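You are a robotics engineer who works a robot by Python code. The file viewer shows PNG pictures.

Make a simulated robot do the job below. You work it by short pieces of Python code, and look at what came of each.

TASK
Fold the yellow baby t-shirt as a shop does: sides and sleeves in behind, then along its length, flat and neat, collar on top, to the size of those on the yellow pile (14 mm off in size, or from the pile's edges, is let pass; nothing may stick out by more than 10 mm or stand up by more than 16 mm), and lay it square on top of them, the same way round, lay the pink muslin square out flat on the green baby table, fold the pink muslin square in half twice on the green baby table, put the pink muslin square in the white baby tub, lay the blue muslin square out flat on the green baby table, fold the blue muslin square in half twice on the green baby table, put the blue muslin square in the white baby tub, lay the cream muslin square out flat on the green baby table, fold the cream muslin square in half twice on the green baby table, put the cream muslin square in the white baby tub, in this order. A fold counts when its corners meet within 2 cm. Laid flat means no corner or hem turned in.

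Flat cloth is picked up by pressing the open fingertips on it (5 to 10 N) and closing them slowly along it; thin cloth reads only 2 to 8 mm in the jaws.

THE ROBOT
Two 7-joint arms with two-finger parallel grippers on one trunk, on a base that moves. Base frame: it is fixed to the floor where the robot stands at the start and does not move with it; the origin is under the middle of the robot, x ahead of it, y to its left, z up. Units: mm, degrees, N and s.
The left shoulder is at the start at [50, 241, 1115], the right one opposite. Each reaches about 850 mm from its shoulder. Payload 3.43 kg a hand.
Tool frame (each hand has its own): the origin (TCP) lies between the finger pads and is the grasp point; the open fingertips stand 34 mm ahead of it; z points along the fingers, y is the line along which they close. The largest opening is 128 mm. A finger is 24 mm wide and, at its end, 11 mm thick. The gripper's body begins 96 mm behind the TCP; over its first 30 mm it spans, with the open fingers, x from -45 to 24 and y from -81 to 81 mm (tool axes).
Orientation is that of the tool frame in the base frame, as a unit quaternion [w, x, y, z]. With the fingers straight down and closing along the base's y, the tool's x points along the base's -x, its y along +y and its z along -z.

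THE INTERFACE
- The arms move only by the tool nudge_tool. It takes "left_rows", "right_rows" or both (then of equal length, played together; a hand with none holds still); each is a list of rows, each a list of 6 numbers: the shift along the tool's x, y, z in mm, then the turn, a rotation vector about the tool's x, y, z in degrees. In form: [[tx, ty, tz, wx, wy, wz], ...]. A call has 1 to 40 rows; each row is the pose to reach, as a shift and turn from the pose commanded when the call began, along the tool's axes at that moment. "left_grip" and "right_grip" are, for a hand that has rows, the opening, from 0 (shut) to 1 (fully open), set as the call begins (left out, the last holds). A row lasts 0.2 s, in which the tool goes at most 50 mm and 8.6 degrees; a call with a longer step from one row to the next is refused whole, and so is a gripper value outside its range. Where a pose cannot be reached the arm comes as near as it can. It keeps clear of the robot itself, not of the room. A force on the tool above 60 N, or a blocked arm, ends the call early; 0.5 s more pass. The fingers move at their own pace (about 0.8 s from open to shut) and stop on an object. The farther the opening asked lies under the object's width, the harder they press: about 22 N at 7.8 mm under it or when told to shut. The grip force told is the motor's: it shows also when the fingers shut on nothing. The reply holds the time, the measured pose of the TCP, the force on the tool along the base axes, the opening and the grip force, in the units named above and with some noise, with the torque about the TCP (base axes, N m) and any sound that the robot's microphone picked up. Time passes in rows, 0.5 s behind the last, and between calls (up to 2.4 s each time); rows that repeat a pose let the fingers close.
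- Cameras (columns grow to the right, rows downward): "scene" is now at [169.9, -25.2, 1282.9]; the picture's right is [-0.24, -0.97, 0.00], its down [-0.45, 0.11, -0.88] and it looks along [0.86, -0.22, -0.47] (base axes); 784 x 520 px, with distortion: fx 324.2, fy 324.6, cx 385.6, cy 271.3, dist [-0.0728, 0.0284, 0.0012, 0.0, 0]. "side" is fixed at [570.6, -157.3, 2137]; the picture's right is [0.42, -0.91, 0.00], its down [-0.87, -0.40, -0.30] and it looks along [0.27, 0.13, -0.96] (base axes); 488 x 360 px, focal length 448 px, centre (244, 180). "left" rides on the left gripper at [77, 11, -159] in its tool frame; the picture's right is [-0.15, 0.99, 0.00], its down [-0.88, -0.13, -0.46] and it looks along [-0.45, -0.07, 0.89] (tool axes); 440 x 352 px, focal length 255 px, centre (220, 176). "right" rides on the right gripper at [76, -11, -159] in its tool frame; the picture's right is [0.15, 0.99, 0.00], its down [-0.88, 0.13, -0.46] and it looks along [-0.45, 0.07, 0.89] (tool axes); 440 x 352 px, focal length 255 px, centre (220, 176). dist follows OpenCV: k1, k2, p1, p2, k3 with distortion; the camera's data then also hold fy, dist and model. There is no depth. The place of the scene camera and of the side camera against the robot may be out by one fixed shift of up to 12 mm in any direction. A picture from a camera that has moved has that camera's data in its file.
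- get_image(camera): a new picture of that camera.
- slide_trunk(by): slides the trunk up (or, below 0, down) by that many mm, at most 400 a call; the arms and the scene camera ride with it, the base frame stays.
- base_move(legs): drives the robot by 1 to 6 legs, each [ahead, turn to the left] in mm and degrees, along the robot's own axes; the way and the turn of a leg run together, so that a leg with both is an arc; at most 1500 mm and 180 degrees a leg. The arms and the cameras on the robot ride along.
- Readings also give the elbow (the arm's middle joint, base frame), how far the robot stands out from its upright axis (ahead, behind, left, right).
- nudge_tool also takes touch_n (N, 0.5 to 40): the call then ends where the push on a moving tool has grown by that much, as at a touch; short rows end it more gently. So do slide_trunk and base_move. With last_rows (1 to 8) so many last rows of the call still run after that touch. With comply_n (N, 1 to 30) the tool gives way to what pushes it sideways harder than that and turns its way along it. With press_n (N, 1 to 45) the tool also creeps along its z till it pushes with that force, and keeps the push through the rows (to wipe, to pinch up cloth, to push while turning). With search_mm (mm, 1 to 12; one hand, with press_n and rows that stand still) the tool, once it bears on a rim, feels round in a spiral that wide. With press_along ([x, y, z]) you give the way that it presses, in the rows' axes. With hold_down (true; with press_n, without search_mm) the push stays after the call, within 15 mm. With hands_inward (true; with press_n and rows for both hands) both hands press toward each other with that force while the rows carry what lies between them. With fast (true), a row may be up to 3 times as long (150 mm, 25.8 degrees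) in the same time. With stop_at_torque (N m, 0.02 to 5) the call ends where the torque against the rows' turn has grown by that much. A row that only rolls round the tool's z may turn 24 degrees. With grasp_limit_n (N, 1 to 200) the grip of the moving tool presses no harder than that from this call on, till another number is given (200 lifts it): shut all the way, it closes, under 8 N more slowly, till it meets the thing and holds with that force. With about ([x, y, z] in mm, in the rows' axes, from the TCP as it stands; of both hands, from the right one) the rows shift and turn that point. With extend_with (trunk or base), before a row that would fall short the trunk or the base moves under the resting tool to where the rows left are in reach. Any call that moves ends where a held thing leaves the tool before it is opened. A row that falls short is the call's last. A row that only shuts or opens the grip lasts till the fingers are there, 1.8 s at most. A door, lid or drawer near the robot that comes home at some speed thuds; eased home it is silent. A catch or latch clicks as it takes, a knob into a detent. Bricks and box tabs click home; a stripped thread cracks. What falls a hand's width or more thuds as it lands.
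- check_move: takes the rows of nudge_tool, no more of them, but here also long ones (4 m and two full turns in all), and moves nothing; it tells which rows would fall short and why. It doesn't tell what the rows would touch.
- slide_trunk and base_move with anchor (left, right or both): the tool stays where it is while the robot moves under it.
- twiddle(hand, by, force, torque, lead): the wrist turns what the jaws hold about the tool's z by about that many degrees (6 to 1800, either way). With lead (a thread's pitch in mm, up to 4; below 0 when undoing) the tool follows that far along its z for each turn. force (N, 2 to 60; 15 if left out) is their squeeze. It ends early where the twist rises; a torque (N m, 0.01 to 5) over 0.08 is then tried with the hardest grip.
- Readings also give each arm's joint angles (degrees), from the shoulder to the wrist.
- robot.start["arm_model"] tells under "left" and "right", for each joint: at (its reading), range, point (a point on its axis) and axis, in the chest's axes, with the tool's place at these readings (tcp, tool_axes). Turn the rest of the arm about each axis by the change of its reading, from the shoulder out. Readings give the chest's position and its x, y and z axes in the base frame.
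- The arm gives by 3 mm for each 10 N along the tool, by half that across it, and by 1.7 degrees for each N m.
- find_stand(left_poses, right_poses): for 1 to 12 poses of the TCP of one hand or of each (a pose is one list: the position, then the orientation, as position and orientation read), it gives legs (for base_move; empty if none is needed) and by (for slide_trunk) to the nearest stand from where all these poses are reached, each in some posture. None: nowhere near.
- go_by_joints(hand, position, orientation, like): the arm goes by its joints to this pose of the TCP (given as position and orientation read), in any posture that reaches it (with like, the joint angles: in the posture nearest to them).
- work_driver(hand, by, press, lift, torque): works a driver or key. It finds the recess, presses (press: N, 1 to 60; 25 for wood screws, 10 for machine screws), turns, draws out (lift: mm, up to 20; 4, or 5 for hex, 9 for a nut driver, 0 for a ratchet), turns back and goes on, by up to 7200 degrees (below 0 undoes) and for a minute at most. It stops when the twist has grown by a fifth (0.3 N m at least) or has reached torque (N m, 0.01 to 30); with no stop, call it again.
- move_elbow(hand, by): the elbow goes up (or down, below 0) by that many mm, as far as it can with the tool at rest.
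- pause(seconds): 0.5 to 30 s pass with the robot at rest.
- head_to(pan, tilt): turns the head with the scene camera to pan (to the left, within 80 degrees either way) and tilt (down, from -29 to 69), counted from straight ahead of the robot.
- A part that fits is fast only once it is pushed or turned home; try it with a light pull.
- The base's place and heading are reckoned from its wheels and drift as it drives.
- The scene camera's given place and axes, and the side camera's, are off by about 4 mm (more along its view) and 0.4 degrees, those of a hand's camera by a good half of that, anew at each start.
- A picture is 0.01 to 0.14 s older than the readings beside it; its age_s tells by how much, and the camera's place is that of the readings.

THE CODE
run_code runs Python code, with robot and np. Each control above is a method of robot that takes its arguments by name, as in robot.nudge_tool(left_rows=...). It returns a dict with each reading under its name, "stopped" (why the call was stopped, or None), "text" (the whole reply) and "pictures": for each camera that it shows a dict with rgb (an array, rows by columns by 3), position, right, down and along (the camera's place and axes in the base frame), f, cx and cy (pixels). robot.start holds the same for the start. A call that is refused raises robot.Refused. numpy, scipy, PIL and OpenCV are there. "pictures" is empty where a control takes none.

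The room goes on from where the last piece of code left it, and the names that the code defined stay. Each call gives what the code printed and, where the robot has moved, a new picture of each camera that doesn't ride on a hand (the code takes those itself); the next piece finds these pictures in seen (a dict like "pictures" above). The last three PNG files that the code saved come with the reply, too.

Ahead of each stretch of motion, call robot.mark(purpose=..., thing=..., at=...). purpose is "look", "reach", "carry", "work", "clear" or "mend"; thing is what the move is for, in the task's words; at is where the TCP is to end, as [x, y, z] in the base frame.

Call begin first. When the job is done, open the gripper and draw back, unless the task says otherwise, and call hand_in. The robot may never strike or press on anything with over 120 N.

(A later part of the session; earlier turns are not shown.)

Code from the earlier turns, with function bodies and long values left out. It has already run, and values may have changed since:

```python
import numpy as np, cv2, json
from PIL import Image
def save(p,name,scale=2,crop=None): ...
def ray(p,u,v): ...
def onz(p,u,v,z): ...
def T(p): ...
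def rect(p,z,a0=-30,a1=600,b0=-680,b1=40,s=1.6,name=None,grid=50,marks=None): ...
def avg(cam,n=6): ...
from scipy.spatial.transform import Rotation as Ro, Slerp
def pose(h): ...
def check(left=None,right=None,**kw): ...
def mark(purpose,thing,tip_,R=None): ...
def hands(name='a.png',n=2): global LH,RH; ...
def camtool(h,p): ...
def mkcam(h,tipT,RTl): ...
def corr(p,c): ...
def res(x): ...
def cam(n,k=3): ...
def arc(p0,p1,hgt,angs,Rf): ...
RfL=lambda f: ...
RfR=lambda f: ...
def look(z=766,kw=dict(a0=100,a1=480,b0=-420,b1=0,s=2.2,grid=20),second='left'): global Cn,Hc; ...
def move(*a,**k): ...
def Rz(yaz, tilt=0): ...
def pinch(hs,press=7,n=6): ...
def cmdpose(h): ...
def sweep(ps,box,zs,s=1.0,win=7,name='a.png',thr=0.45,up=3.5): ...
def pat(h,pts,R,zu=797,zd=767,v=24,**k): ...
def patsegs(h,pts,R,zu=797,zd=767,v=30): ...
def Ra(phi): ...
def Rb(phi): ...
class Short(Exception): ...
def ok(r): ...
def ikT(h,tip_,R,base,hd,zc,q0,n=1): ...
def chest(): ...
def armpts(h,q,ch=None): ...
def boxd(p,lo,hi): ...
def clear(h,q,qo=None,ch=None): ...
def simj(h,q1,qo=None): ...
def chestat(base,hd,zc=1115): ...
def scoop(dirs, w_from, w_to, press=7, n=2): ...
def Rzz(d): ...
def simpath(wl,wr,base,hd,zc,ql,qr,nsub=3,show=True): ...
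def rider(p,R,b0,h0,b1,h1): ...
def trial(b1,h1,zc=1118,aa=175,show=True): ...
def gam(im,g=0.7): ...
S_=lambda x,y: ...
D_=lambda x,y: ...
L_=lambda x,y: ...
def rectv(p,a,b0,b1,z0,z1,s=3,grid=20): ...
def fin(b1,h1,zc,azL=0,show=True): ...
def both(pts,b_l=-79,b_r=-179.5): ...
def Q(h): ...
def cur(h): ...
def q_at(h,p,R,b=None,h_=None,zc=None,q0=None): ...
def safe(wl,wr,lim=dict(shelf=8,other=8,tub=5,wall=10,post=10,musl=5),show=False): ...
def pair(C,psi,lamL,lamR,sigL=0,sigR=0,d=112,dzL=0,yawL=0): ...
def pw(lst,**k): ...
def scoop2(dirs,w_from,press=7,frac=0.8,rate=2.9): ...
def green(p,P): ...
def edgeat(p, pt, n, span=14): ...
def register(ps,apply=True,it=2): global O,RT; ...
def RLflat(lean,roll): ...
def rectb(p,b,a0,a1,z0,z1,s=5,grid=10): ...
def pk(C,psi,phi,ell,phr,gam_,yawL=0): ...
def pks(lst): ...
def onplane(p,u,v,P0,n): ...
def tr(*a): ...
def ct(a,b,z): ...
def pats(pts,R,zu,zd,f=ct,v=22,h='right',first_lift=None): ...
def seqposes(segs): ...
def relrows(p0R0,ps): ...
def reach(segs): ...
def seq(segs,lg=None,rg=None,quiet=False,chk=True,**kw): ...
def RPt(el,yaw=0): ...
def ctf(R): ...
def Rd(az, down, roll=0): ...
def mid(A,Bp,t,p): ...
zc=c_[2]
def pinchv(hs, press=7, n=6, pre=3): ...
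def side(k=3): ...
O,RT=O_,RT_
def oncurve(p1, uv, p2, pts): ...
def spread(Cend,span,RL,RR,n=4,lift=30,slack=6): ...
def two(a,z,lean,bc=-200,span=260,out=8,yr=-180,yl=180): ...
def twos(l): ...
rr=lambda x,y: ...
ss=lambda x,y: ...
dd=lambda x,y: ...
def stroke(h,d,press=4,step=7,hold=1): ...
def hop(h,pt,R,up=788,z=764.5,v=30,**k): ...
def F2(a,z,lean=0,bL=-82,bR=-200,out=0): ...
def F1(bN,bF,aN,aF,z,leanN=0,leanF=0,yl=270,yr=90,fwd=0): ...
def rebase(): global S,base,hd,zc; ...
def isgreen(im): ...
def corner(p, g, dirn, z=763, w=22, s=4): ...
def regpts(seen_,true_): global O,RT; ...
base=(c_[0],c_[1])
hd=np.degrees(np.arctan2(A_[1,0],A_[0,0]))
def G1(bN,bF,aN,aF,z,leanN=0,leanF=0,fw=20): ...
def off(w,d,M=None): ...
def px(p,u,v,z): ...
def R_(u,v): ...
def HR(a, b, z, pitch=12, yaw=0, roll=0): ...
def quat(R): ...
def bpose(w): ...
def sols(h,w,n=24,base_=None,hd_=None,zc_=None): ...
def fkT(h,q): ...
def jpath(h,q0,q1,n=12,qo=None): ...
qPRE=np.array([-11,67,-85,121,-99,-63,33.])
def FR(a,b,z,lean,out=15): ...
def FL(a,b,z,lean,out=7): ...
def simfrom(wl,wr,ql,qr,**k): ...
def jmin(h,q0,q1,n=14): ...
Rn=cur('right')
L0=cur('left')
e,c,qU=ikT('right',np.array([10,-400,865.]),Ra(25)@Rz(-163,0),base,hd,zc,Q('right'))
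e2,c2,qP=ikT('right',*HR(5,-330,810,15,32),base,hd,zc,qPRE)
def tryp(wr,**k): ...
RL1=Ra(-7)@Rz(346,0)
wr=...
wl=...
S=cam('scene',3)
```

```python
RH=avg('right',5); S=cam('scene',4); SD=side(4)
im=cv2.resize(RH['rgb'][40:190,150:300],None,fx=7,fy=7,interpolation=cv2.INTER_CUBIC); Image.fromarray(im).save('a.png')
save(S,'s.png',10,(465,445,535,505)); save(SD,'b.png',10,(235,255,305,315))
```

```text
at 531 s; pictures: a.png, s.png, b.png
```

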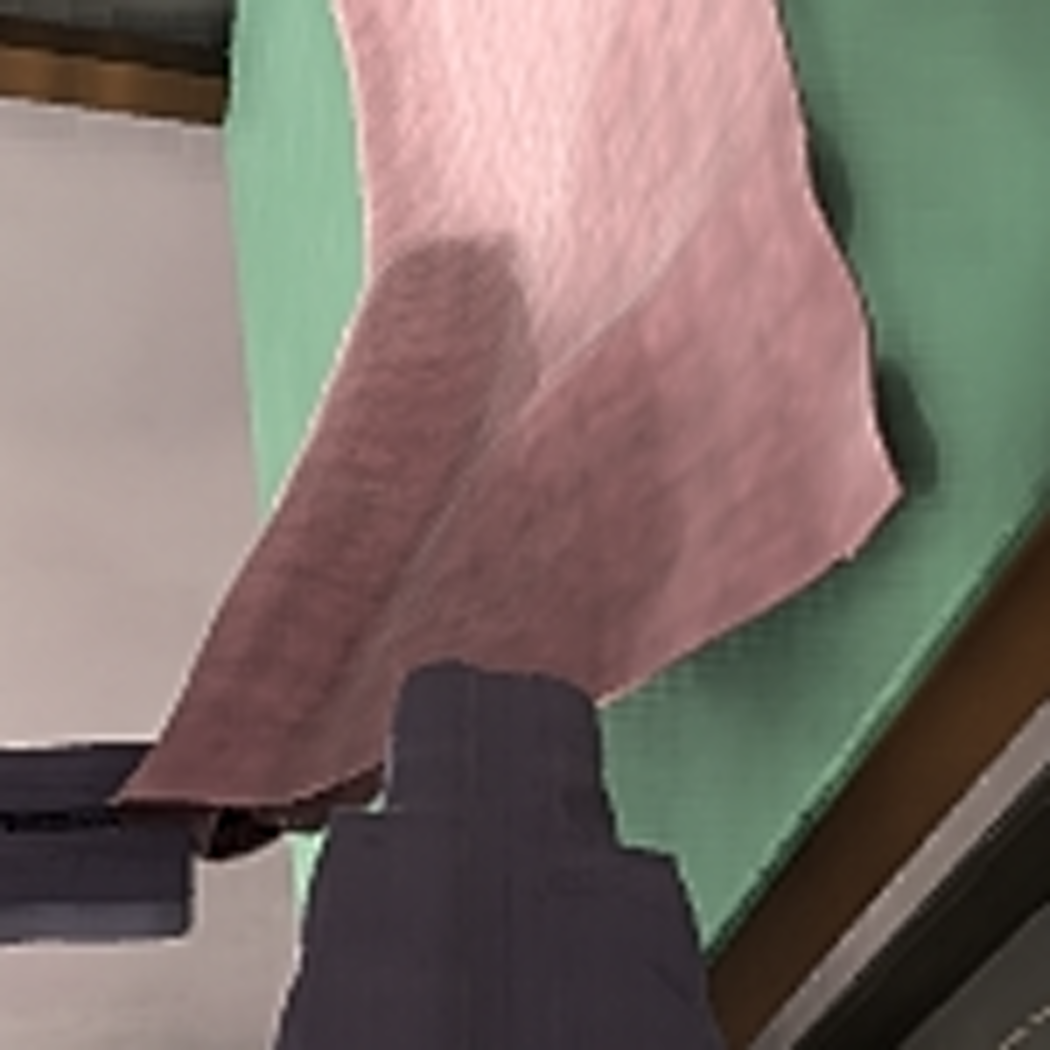

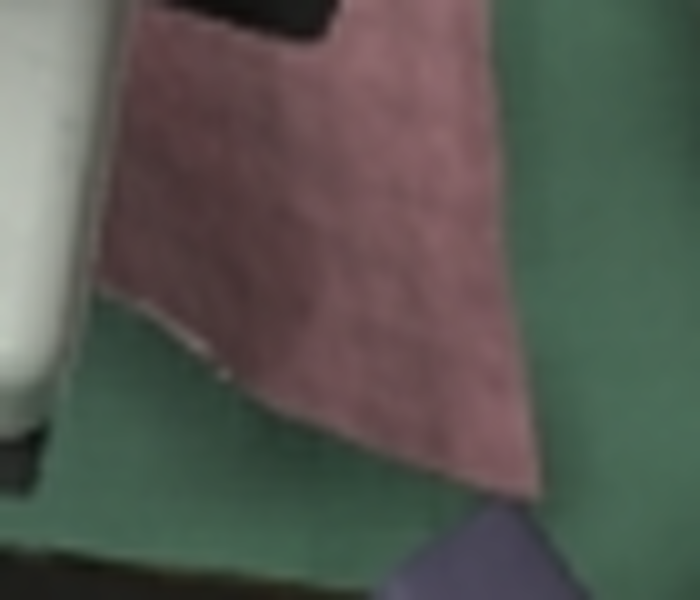

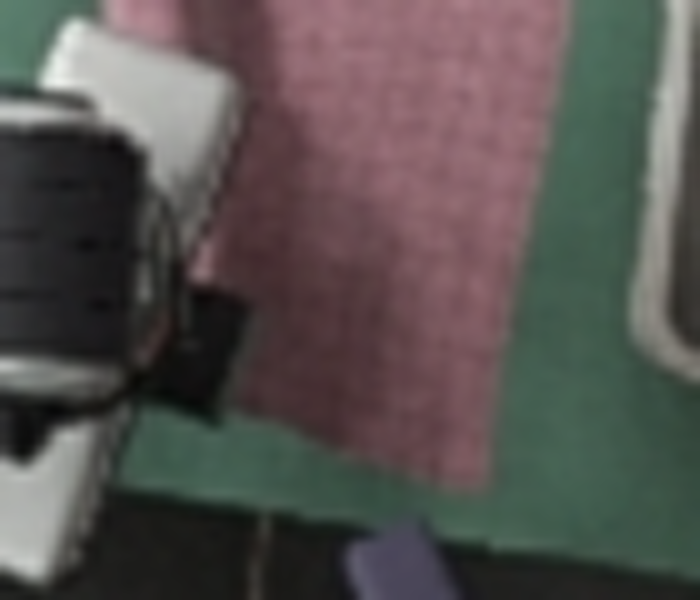

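```python
rr=lambda u,v:(150+u/7,40+v/7); ss=lambda u,v:(465+u/10,445+v/10)
print(tr(ray(RH,*rr(902,490)),ray(S,*ss(540,497))), tr(ray(RH,*rr(902,490)),ray(SD,235+48.8,255+49)))
hemS=[ss(*x) for x in [(540,497),(440,468),(350,437),(265,403),(200,348),(140,305),(95,285),(20,250)]]
for uv in [(850,555),(780,600),(700,645),(610,703),(380,770),(300,798)]:
    print(uv,oncurve(RH,rr(*uv),S,hemS))
pr,Rr=pose('right'); print(T(RH['position']))
for uv in [(120,802),(210,815),(210,855)]:
    o,d=ray(RH,*rr(*uv)); o=T(o); d=RT.T@d; print(uv,(o+d*(41-o[0])/d[0]).round(1))
```

```text
(array([  17.9, -362.2,  765.2]), array([2.3, 2.3])) (array([  18.4, -364.3,  766.8]), array([0.1, 0.1]))
(850, 555) (array([  15.1, -357.3,  770.8]), array([0., 0.]))
(780, 600) (array([  14.9, -349.4,  776.2]), array([0.1, 0.1]))
(700, 645) (array([  14.5, -341.1,  783.1]), array([0.1, 0.1]))
(610, 703) (array([  15.4, -328.3,  790.1]), array([0.1, 0.1]))
(380, 770) (array([   9.4, -320.7,  818.2]), array([0., 0.]))
(300, 798) (array([   7.7, -316.7,  827.5]), array([0., 0.]))
[-114.7 -492.1  866.2]
(120, 802) [  41.  -266.5  843.9]
(210, 815) [  41.  -263.8  830.1]
(210, 855) [  41.  -252.5  828.8]
at 531 s; pictures: none, as the robot has not moved
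```

```python
hemD=[(235+u/10,255+v/10) for u,v in [(488,490),(420,482),(350,456),(280,426),(225,410),(150,385)]]
for uv in [(850,555),(780,600),(700,645),(610,703),(380,770),(300,798)]:
    print(uv,oncurve(RH,rr(*uv),SD,hemD))
for uv in hemS[1:-1]: print(oncurve(S,uv,SD,hemD))
```

```text
(850, 555) (array([  17.9, -354.5,  768.8]), array([0.1, 0.1]))
(780, 600) (array([  17.4, -346.7,  774.4]), array([0.1, 0.1]))
(700, 645) (array([  18.5, -336.5,  780.6]), array([0.1, 0.1]))
(610, 703) (array([  21.5, -320.6,  786.6]), array([0.1, 0.1]))
(380, 770) (array([  25.5, -298.8,  812.1]), array([0.1, 0.1]))
(300, 798) (array([  26. , -290.8,  821.8]), array([0.1, 0.1]))
(array([  17.8, -345.1,  768.4]), array([0., 0.]))
(array([  20.3, -331.5,  769.8]), array([0.1, 0.1]))
(array([  23. , -318. ,  773.6]), array([0., 0.]))
(array([  25.5, -304.8,  790.3]), array([0.2, 0.2]))
(array([  26.7, -292.2,  807.1]), array([0.1, 0.1]))
(array([  27.5, -285.2,  811.1]), array([0.1, 0.1]))
at 531 s; pictures: none, as the robot has not moved
```

```python
wr=[HR(4,-308,799,12,36),HR(28,-299,796.5,12,34),HR(50,-303,796.5,12,30),HR(58,-320,796.5,12,25),HR(57,-336,796.5,12,20)]
safe(None,wr,show=True); mark('reach','pink muslin square',wr[-1][0],wr[-1][1])
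seq([dict(right=wr,v=12,w=4)],rg=42)
RH=avg('right',4); S=cam('scene',3)
im=cv2.resize(RH['rgb'][60:230,120:320],None,fx=6,fy=6,interpolation=cv2.INTER_CUBIC); Image.fromarray(im).save('a.png'); save(S,'s.png',8,(450,420,560,520))
```

```text
0 0.0 e 0.0 0.0 [  66    2  -90  104 -114   88  171] [ -38   62  -54  120 -109  -51   37] [241, 282, 68, 25, 443, 435, 310, 60]
0 1.0 e 0.0 0.0 [  66    2  -90  104 -114   88  171] [ -11   63  -83  117 -104  -59   36] [241, 282, 84, 17, 443, 435, 310, 41]
1 1.0 e 0.0 0.0 [  66    2  -90  104 -114   88  171] [ -10   61  -80  117 -100  -57   34] [241, 282, 83, 15, 443, 435, 310, 30]
2 1.0 e 0.0 0.0 [  66    2  -90  104 -114   88  171] [-10  59 -78 117 -96 -58  31] [241, 282, 77, 15, 443, 435, 302, 27]
3 1.0 e 0.0 0.0 [  66    2  -90  104 -114   88  171] [-12  58 -76 117 -93 -62  30] [241, 282, 59, 15, 443, 435, 289, 40]
4 1.0 e 0.0 0.0 [  66    2  -90  104 -114   88  171] [-14  57 -75 117 -92 -66  29] [241, 282, 43, 15, 443, 435, 285, 56]
{'shelf': 241.0, 'musl': 282.0, 'tub': 43.0, 'table': 15.0, 'wall': 443.0, 'post': 435.0, 'pile': 285.0, 'other': 27.0}
t 534.0 rows 11
right tip [  57.3 -336.2  795.9] z [0.92, 0.34, -0.21] w 41.8 gf 0.1 F [ 0.9 -1.7 -1.1] q [-49.0, 38.0, -28.0, 117.0, -117.0, -36.0, 40.0] el [-338. -621. 1029.]
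at 534 s; pictures: scene, side, a.png, s.png
```

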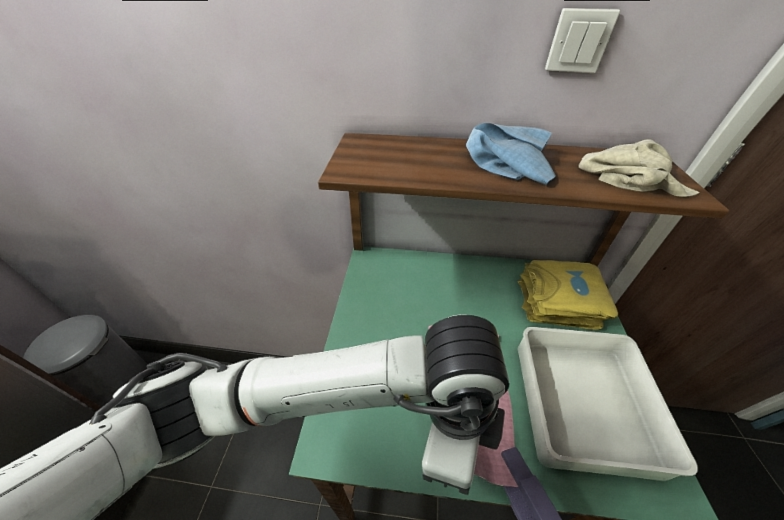

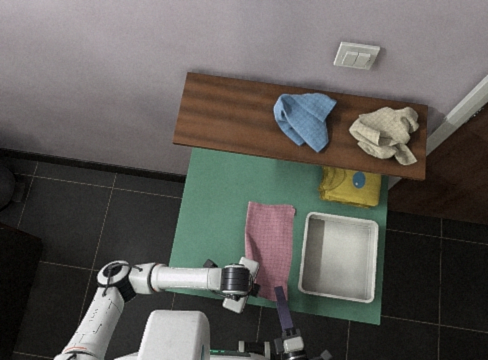

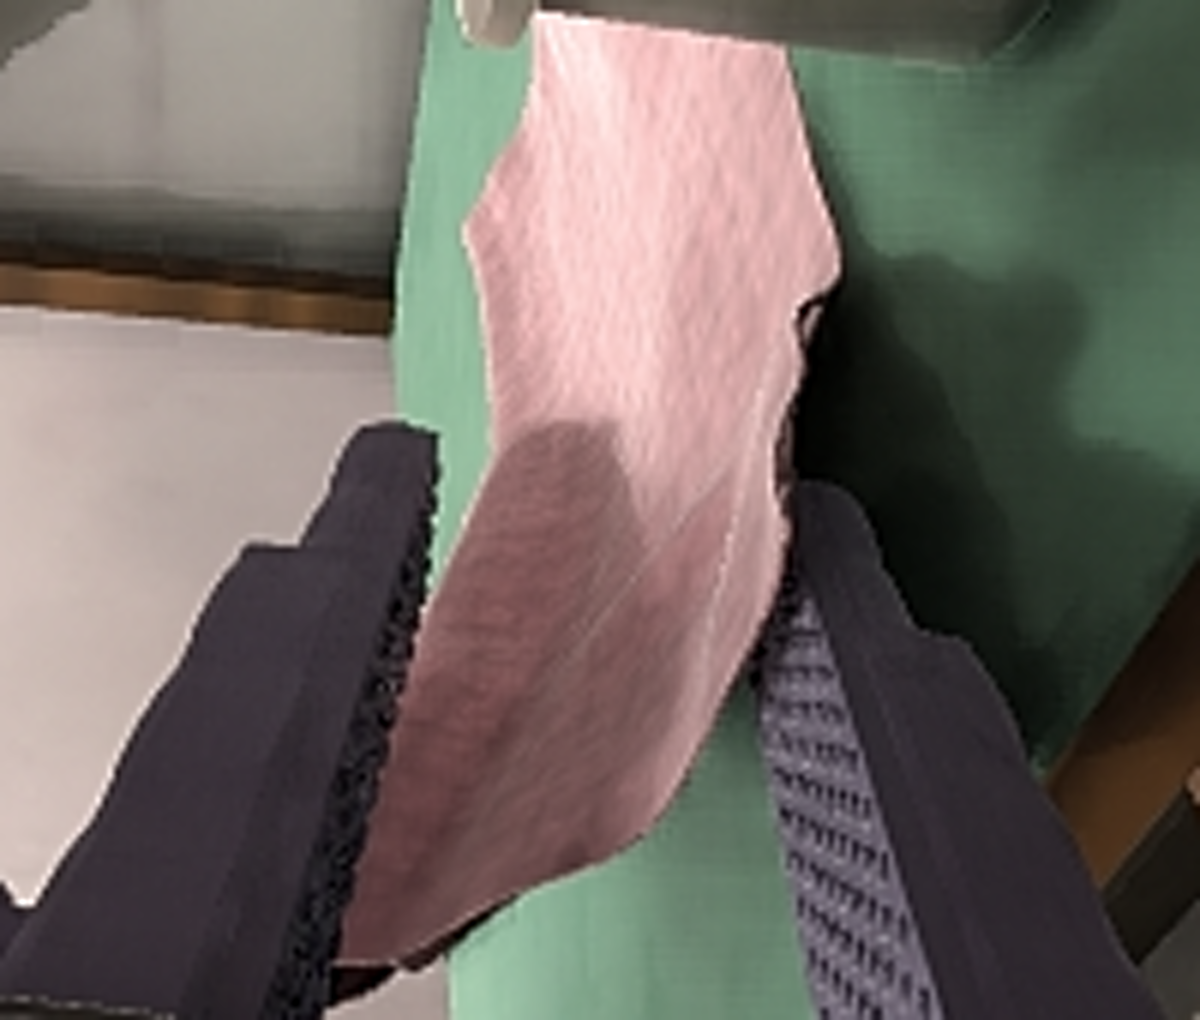

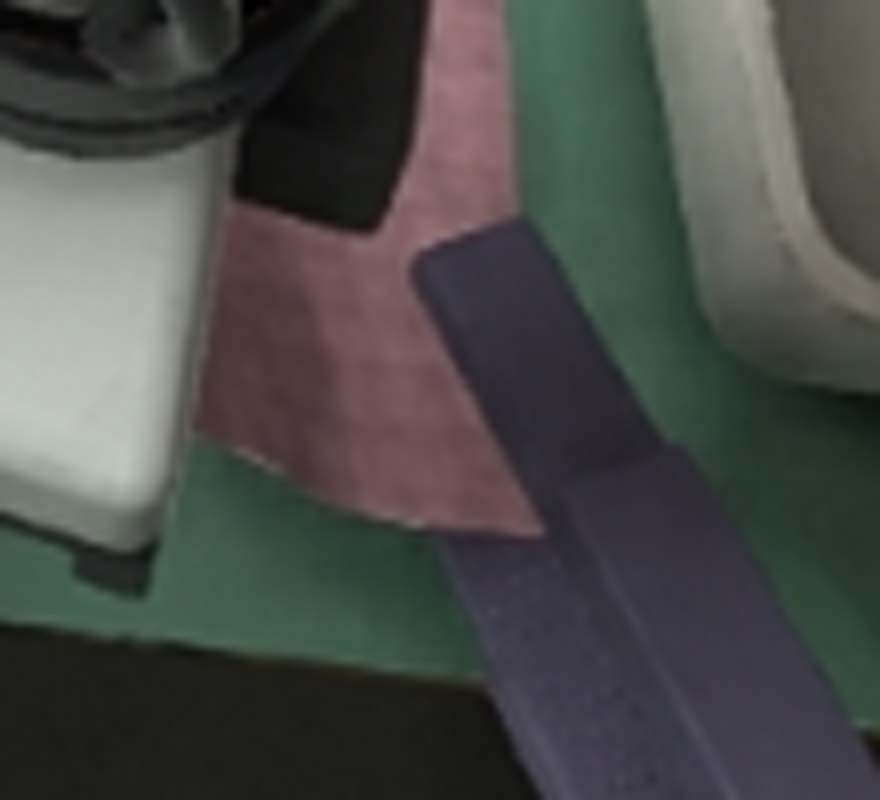

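```python
mark('reach','pink muslin square',(57,-336,793),HR(0,0,0,12,20)[1])
seq([dict(right=[HR(57,-336,796,12,20)],hold=1),dict(right=[HR(57,-336,791,12,20)],hold=1)],rg=0,grasp_limit_n=200)
RH=avg('right',4); S=cam('scene',3); LH=avg('left',2)
im=cv2.resize(RH['rgb'][40:210,120:320],None,fx=6,fy=6,interpolation=cv2.INTER_CUBIC); Image.fromarray(im).save('a.png'); save(S,'s.png',8,(450,420,560,520))
SD=side(4); rect(SD,765,-10,360,-410,-180,2.6,'b.png',grid=20);
```

```text
t 536.2 rows 8
right tip [  57.6 -336.5  790.4] z [0.92, 0.34, -0.21] w 2.2 gf 22.1 F [ 0.8 -1.5 -0.5] q [-48.0, 38.0, -29.0, 115.0, -118.0, -36.0, 41.0] el [-336. -621. 1026.]
at 536 s; pictures: scene, side, a.png, s.png, b.png
```

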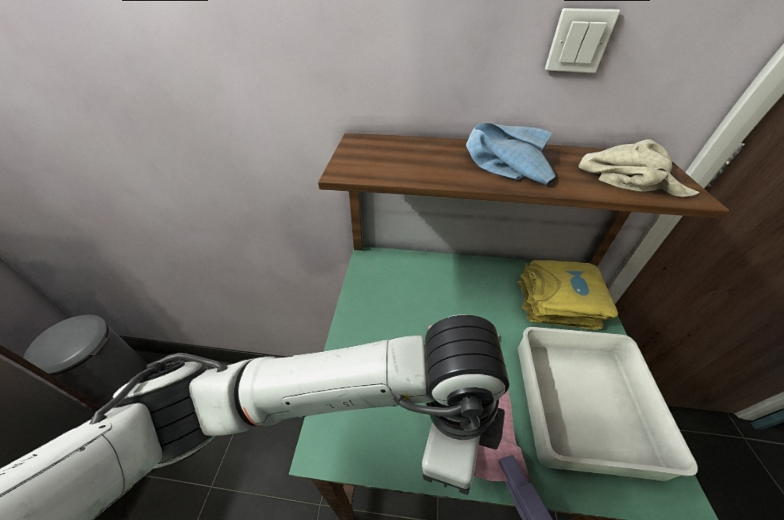

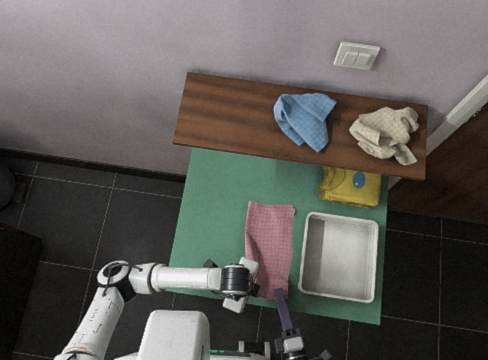

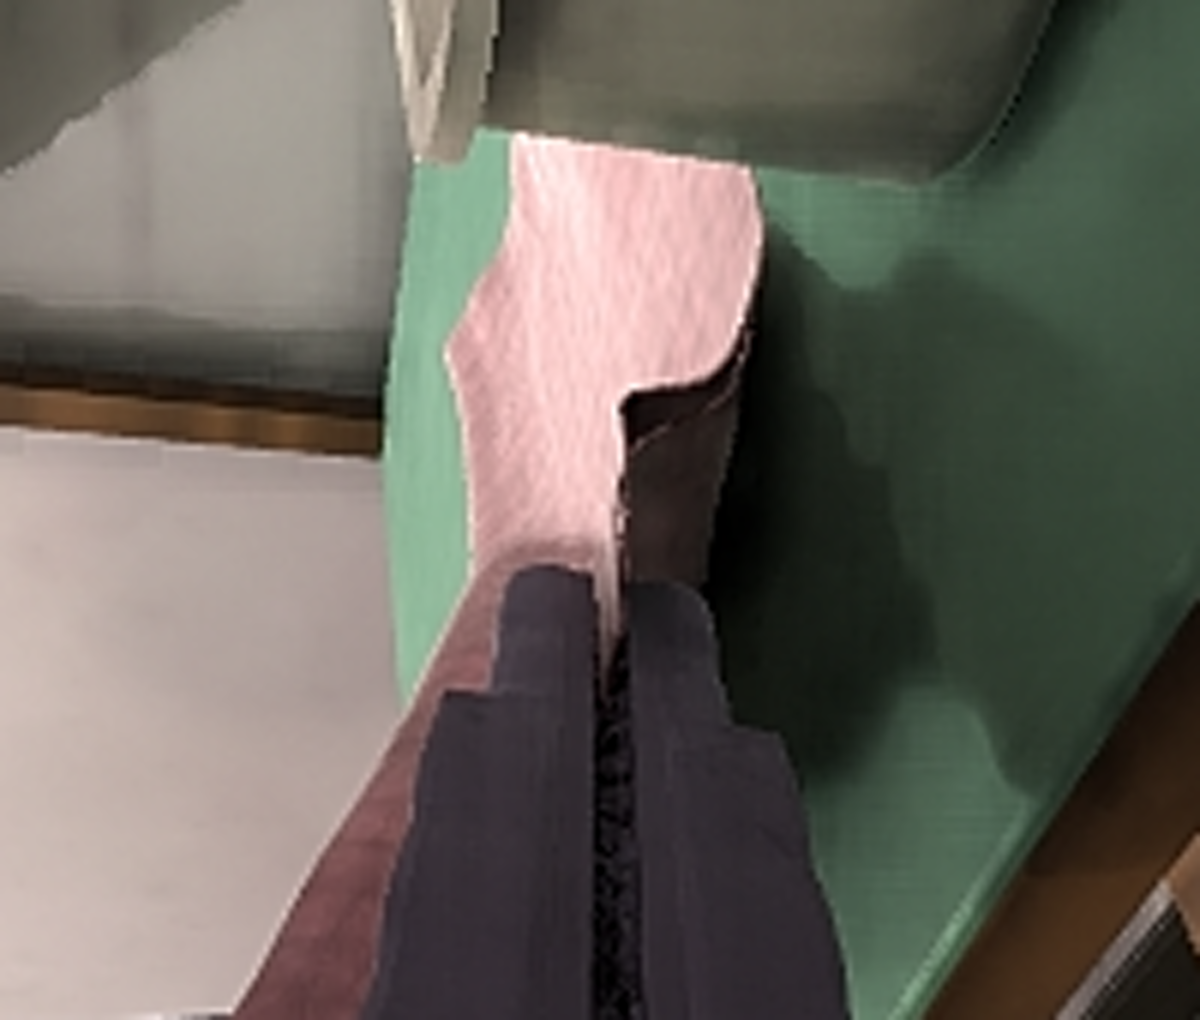

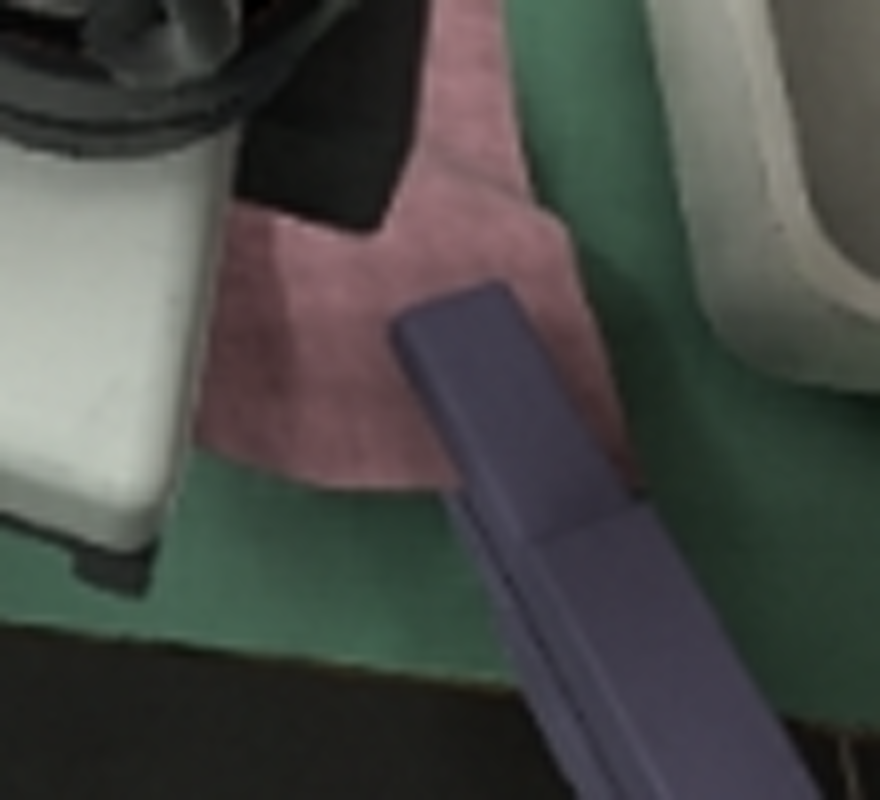

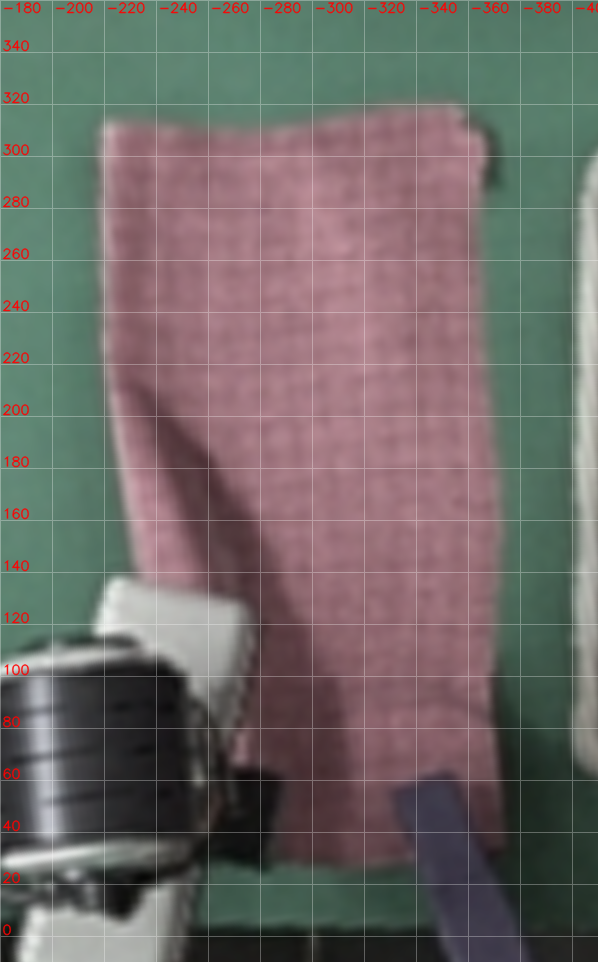

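```python
print(T(onz(S,450+440/8,420+490/8,797)).round(1),T(onz(S,450+645/8,420+492/8,796)).round(1))
Rc=cur('right')[1]
def FR2(a,b,z,lean): return (np.array([a,b,z],float),Rb(lean-77)@Rc)
def FL(a,b,z,lean,out=7,y=350): return (np.array([a,b,z],float),Rb(lean)@Ra(-out)@Rz(y,0))
wl=[FL(58,-240,824,0,y=347),FL(115,-238,845,0),FL(180,-236,850,0,y=354),FL(250,-234,822,4,y=358),FL(296,-233,790,7,y=360)]
wr=[FR2(72,-337,812,68),FR2(118,-336,836,50),FR2(172,-335,840,33),FR2(236,-333,816,16),FR2(280,-332,789,7)]
safe(wl+[FL(311,-233,772,8,y=360)],wr+[FR2(294,-331,775,5)],show=True); print(reach([dict(left=wl+[FL(311,-233,772,8,y=360)],right=wr+[FR2(294,-331,775,5)],v=24,w=5)]))
```

```text
[  25.  -332.1  797. ] [  28.2 -370.3  796. ]
0 0.0 e 0.0 0.0 [  62    1  -87  104 -117   91  169] [ -39   48  -43  115 -106  -48   34] [241, 282, 43, 9, 443, 440, 284, 58]
0 1.0 e 0.0 0.0 [  67    4  -90  103 -113   86  169] [-11  64 -73 129 -76 -60  22] [225, 268, 42, 31, 426, 428, 268, 69]
1 1.0 e 0.0 0.0 [  77    3  -94   93 -102   79  164] [  1  72 -63 143 -27 -52   2] [166, 210, 43, 56, 370, 376, 221, 71]
2 1.0 e 0.0 0.0 [ 82   0 -96  78 -95  76 156] [ 22  69 -54 136  29 -54 -23] [102, 145, 44, 64, 306, 319, 169, 74]
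3 1.0 e 0.0 0.0 [  77   -5  -93   61 -101   74  148] [ 48  59 -66 112  64 -60 -41] [59, 101, 46, 44, 246, 268, 117, 68]
4 1.0 e 0.0 0.0 [  73  -11  -92   44 -104   69  140] [ 55  49 -70  90  78 -64 -54] [37, 84, 44, 20, 208, 235, 87, 70]
5 1.0 e 0.0 0.0 [  71  -15  -91   34 -104   66  134] [ 55  45 -70  82  80 -65 -58] [27, 72, 40, 6, 195, 224, 72, 68]
{'shelf': 27.0, 'musl': 72.0, 'tub': 40.0, 'table': 6.0, 'wall': 195.0, 'post': 224.0, 'pile': 72.0, 'other': 58.0}
(18, 'every row is in reach')
at 536 s; pictures: scene, side
```

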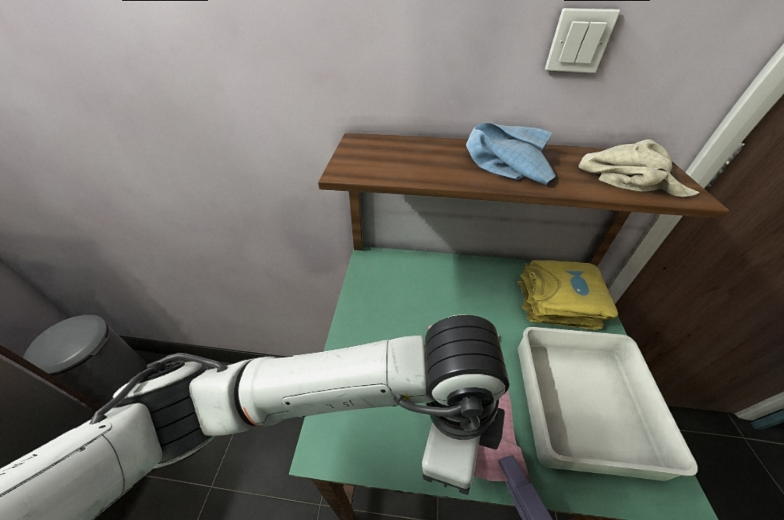

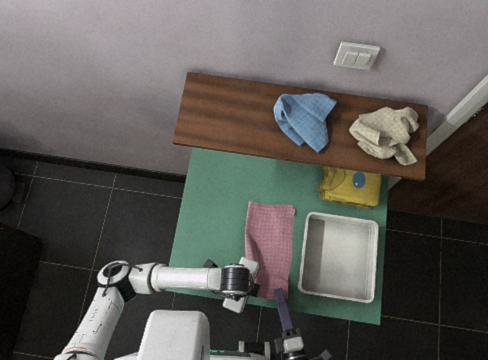

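```python
wl=[FL(58,-240,824,0,y=347),FL(115,-238,845,0),FL(180,-235,850,0,y=354),FL(250,-233,822,4,y=358),FL(294,-231,792,7,y=360)]
wr=[FR2(72,-337,812,68),FR2(116,-335,836,50),FR2(168,-333,840,33),FR2(230,-331,816,16),FR2(274,-329,791,7)]
mark('work','pink muslin square',(290,-328,775),wr[-1][1])
seq([dict(left=wl,right=wr,v=24,w=5)])
hands('a.png',3); S=cam('scene',3); SD=side(3)
Image.fromarray(np.hstack([rect(SD,765,100,370,-410,-180,3,grid=20),rect(S,765,100,370,-410,-180,3,grid=20)])).save('b.png')
```

```text
t 540.2 rows 17
left tip [ 292.8 -231.9  790. ] z [0.12, -0.12, -0.99] w 1.6 gf 21.7 F [-1.7 -1.4  2.4] q [62.0, -12.0, -68.0, 46.0, -128.0, 79.0, 136.0] el [  42.    7. 1074.]
right tip [ 272.8 -328.2  790.7] z [0.12, 0.34, -0.93] w 2.2 gf 22.5 F [0.5 0.  0.5] q [35.0, 39.0, -39.0, 92.0, 62.0, -81.0, -58.0] el [  -7. -587. 1011.]
at 540 s; pictures: scene, side, a.png, b.png
```

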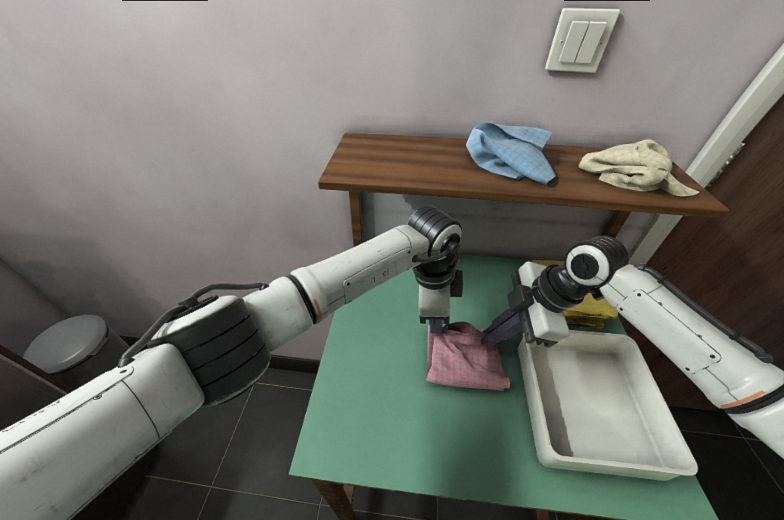

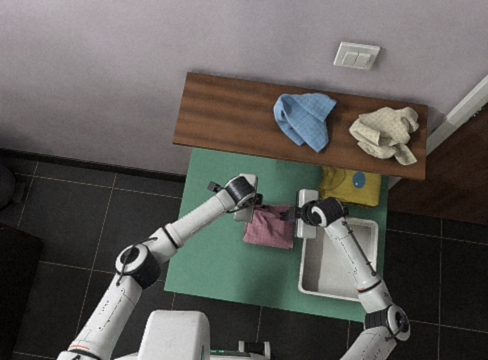

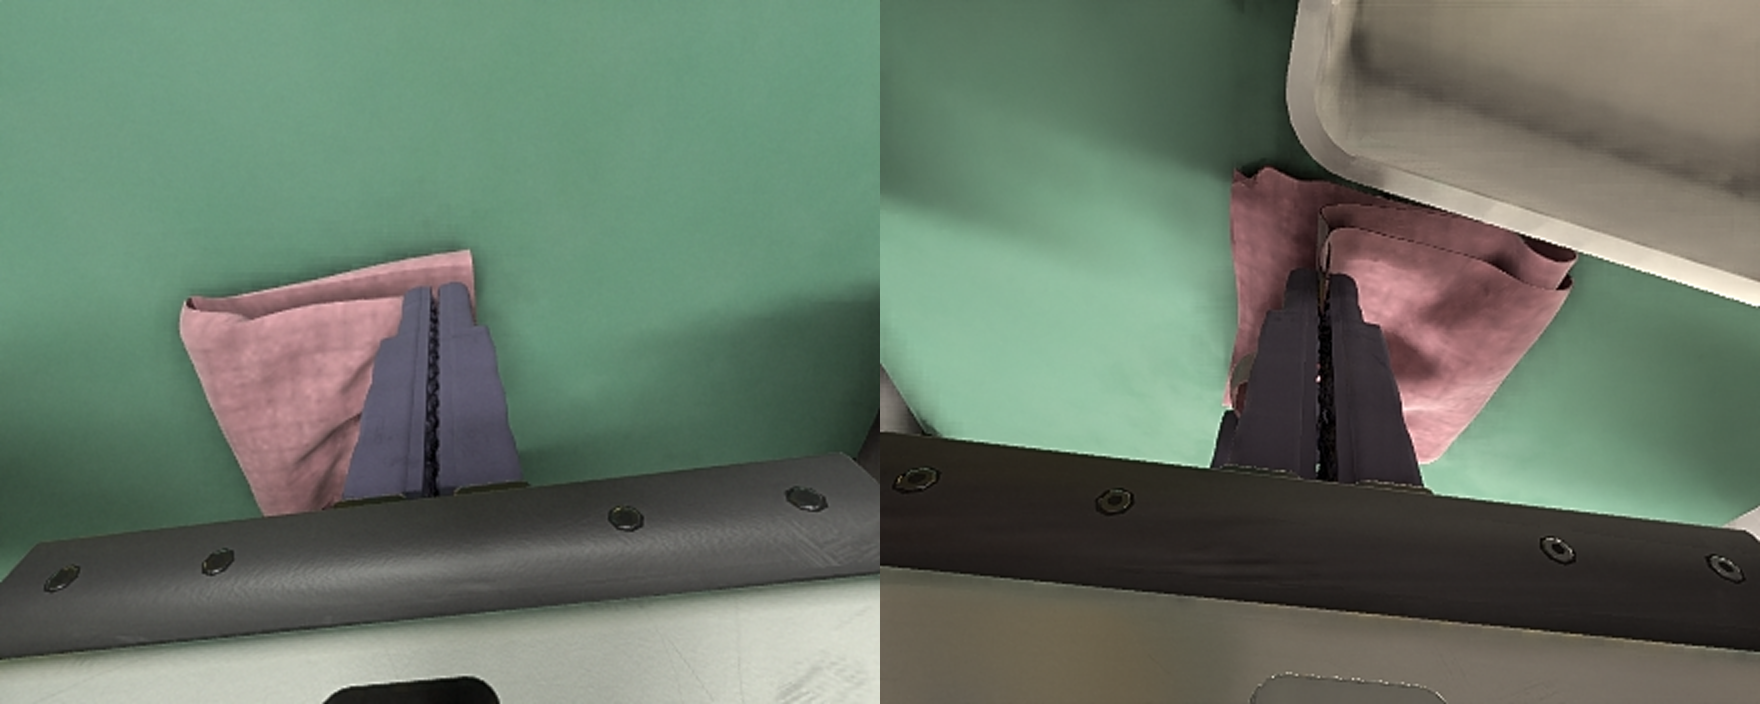

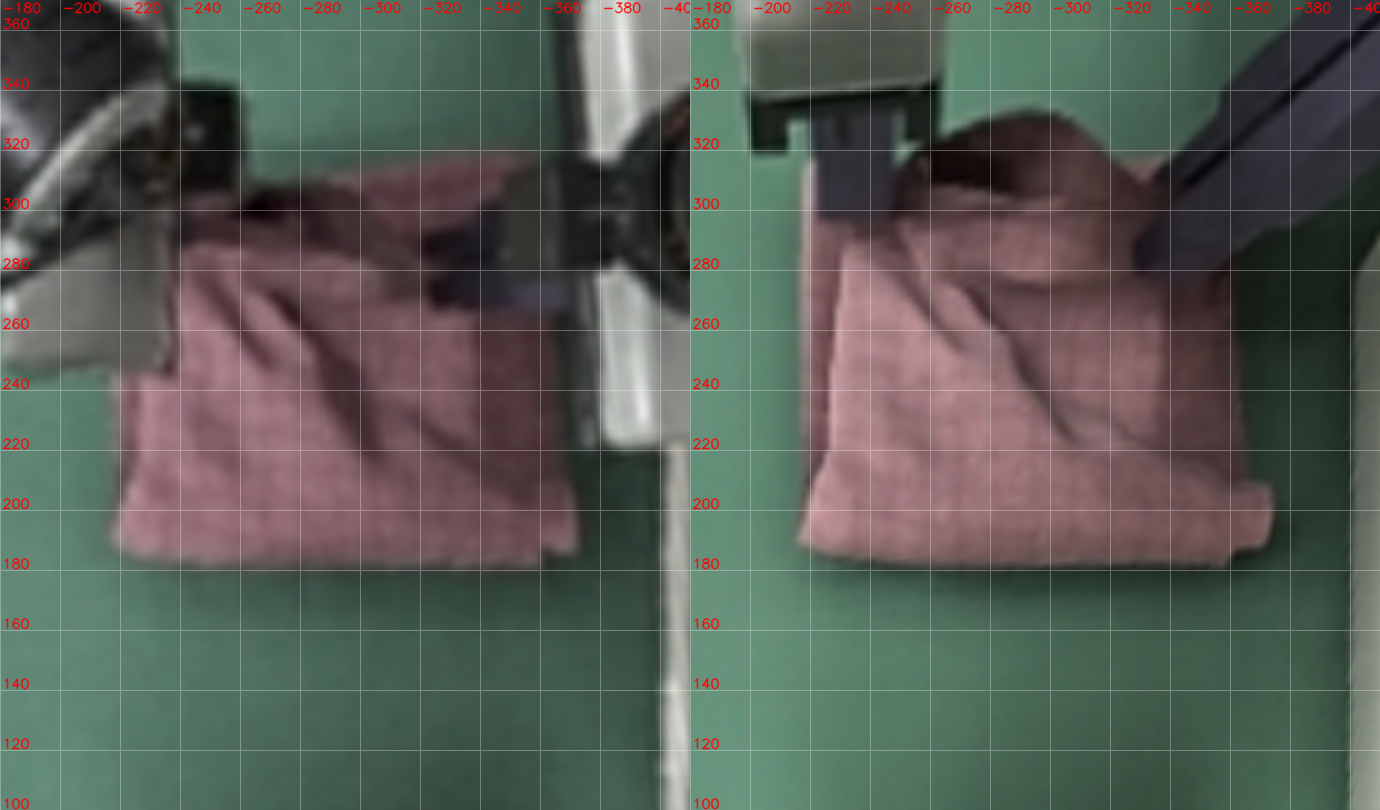

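```python
LH=avg('left',5);RH=avg('right',5); S=cam('scene',5)
im=cv2.resize(RH['rgb'][70:240,160:360],None,fx=7,fy=7,interpolation=cv2.INTER_CUBIC); im=np.clip((im/255.)**0.7*255,0,255).astype(np.uint8); Image.fromarray(im).save('a.png')
im=cv2.resize(LH['rgb'][110:260,80:270],None,fx=6,fy=6,interpolation=cv2.INTER_CUBIC); Image.fromarray(im).save('b.png')
im=cv2.resize(S['rgb'][305:400,415:525],None,fx=10,fy=10,interpolation=cv2.INTER_CUBIC); im=np.clip((im/255.)**0.7*255,0,255).astype(np.uint8); Image.fromarray(im).save('s.png')
```

```text
at 540 s; pictures: a.png, b.png, s.png
```

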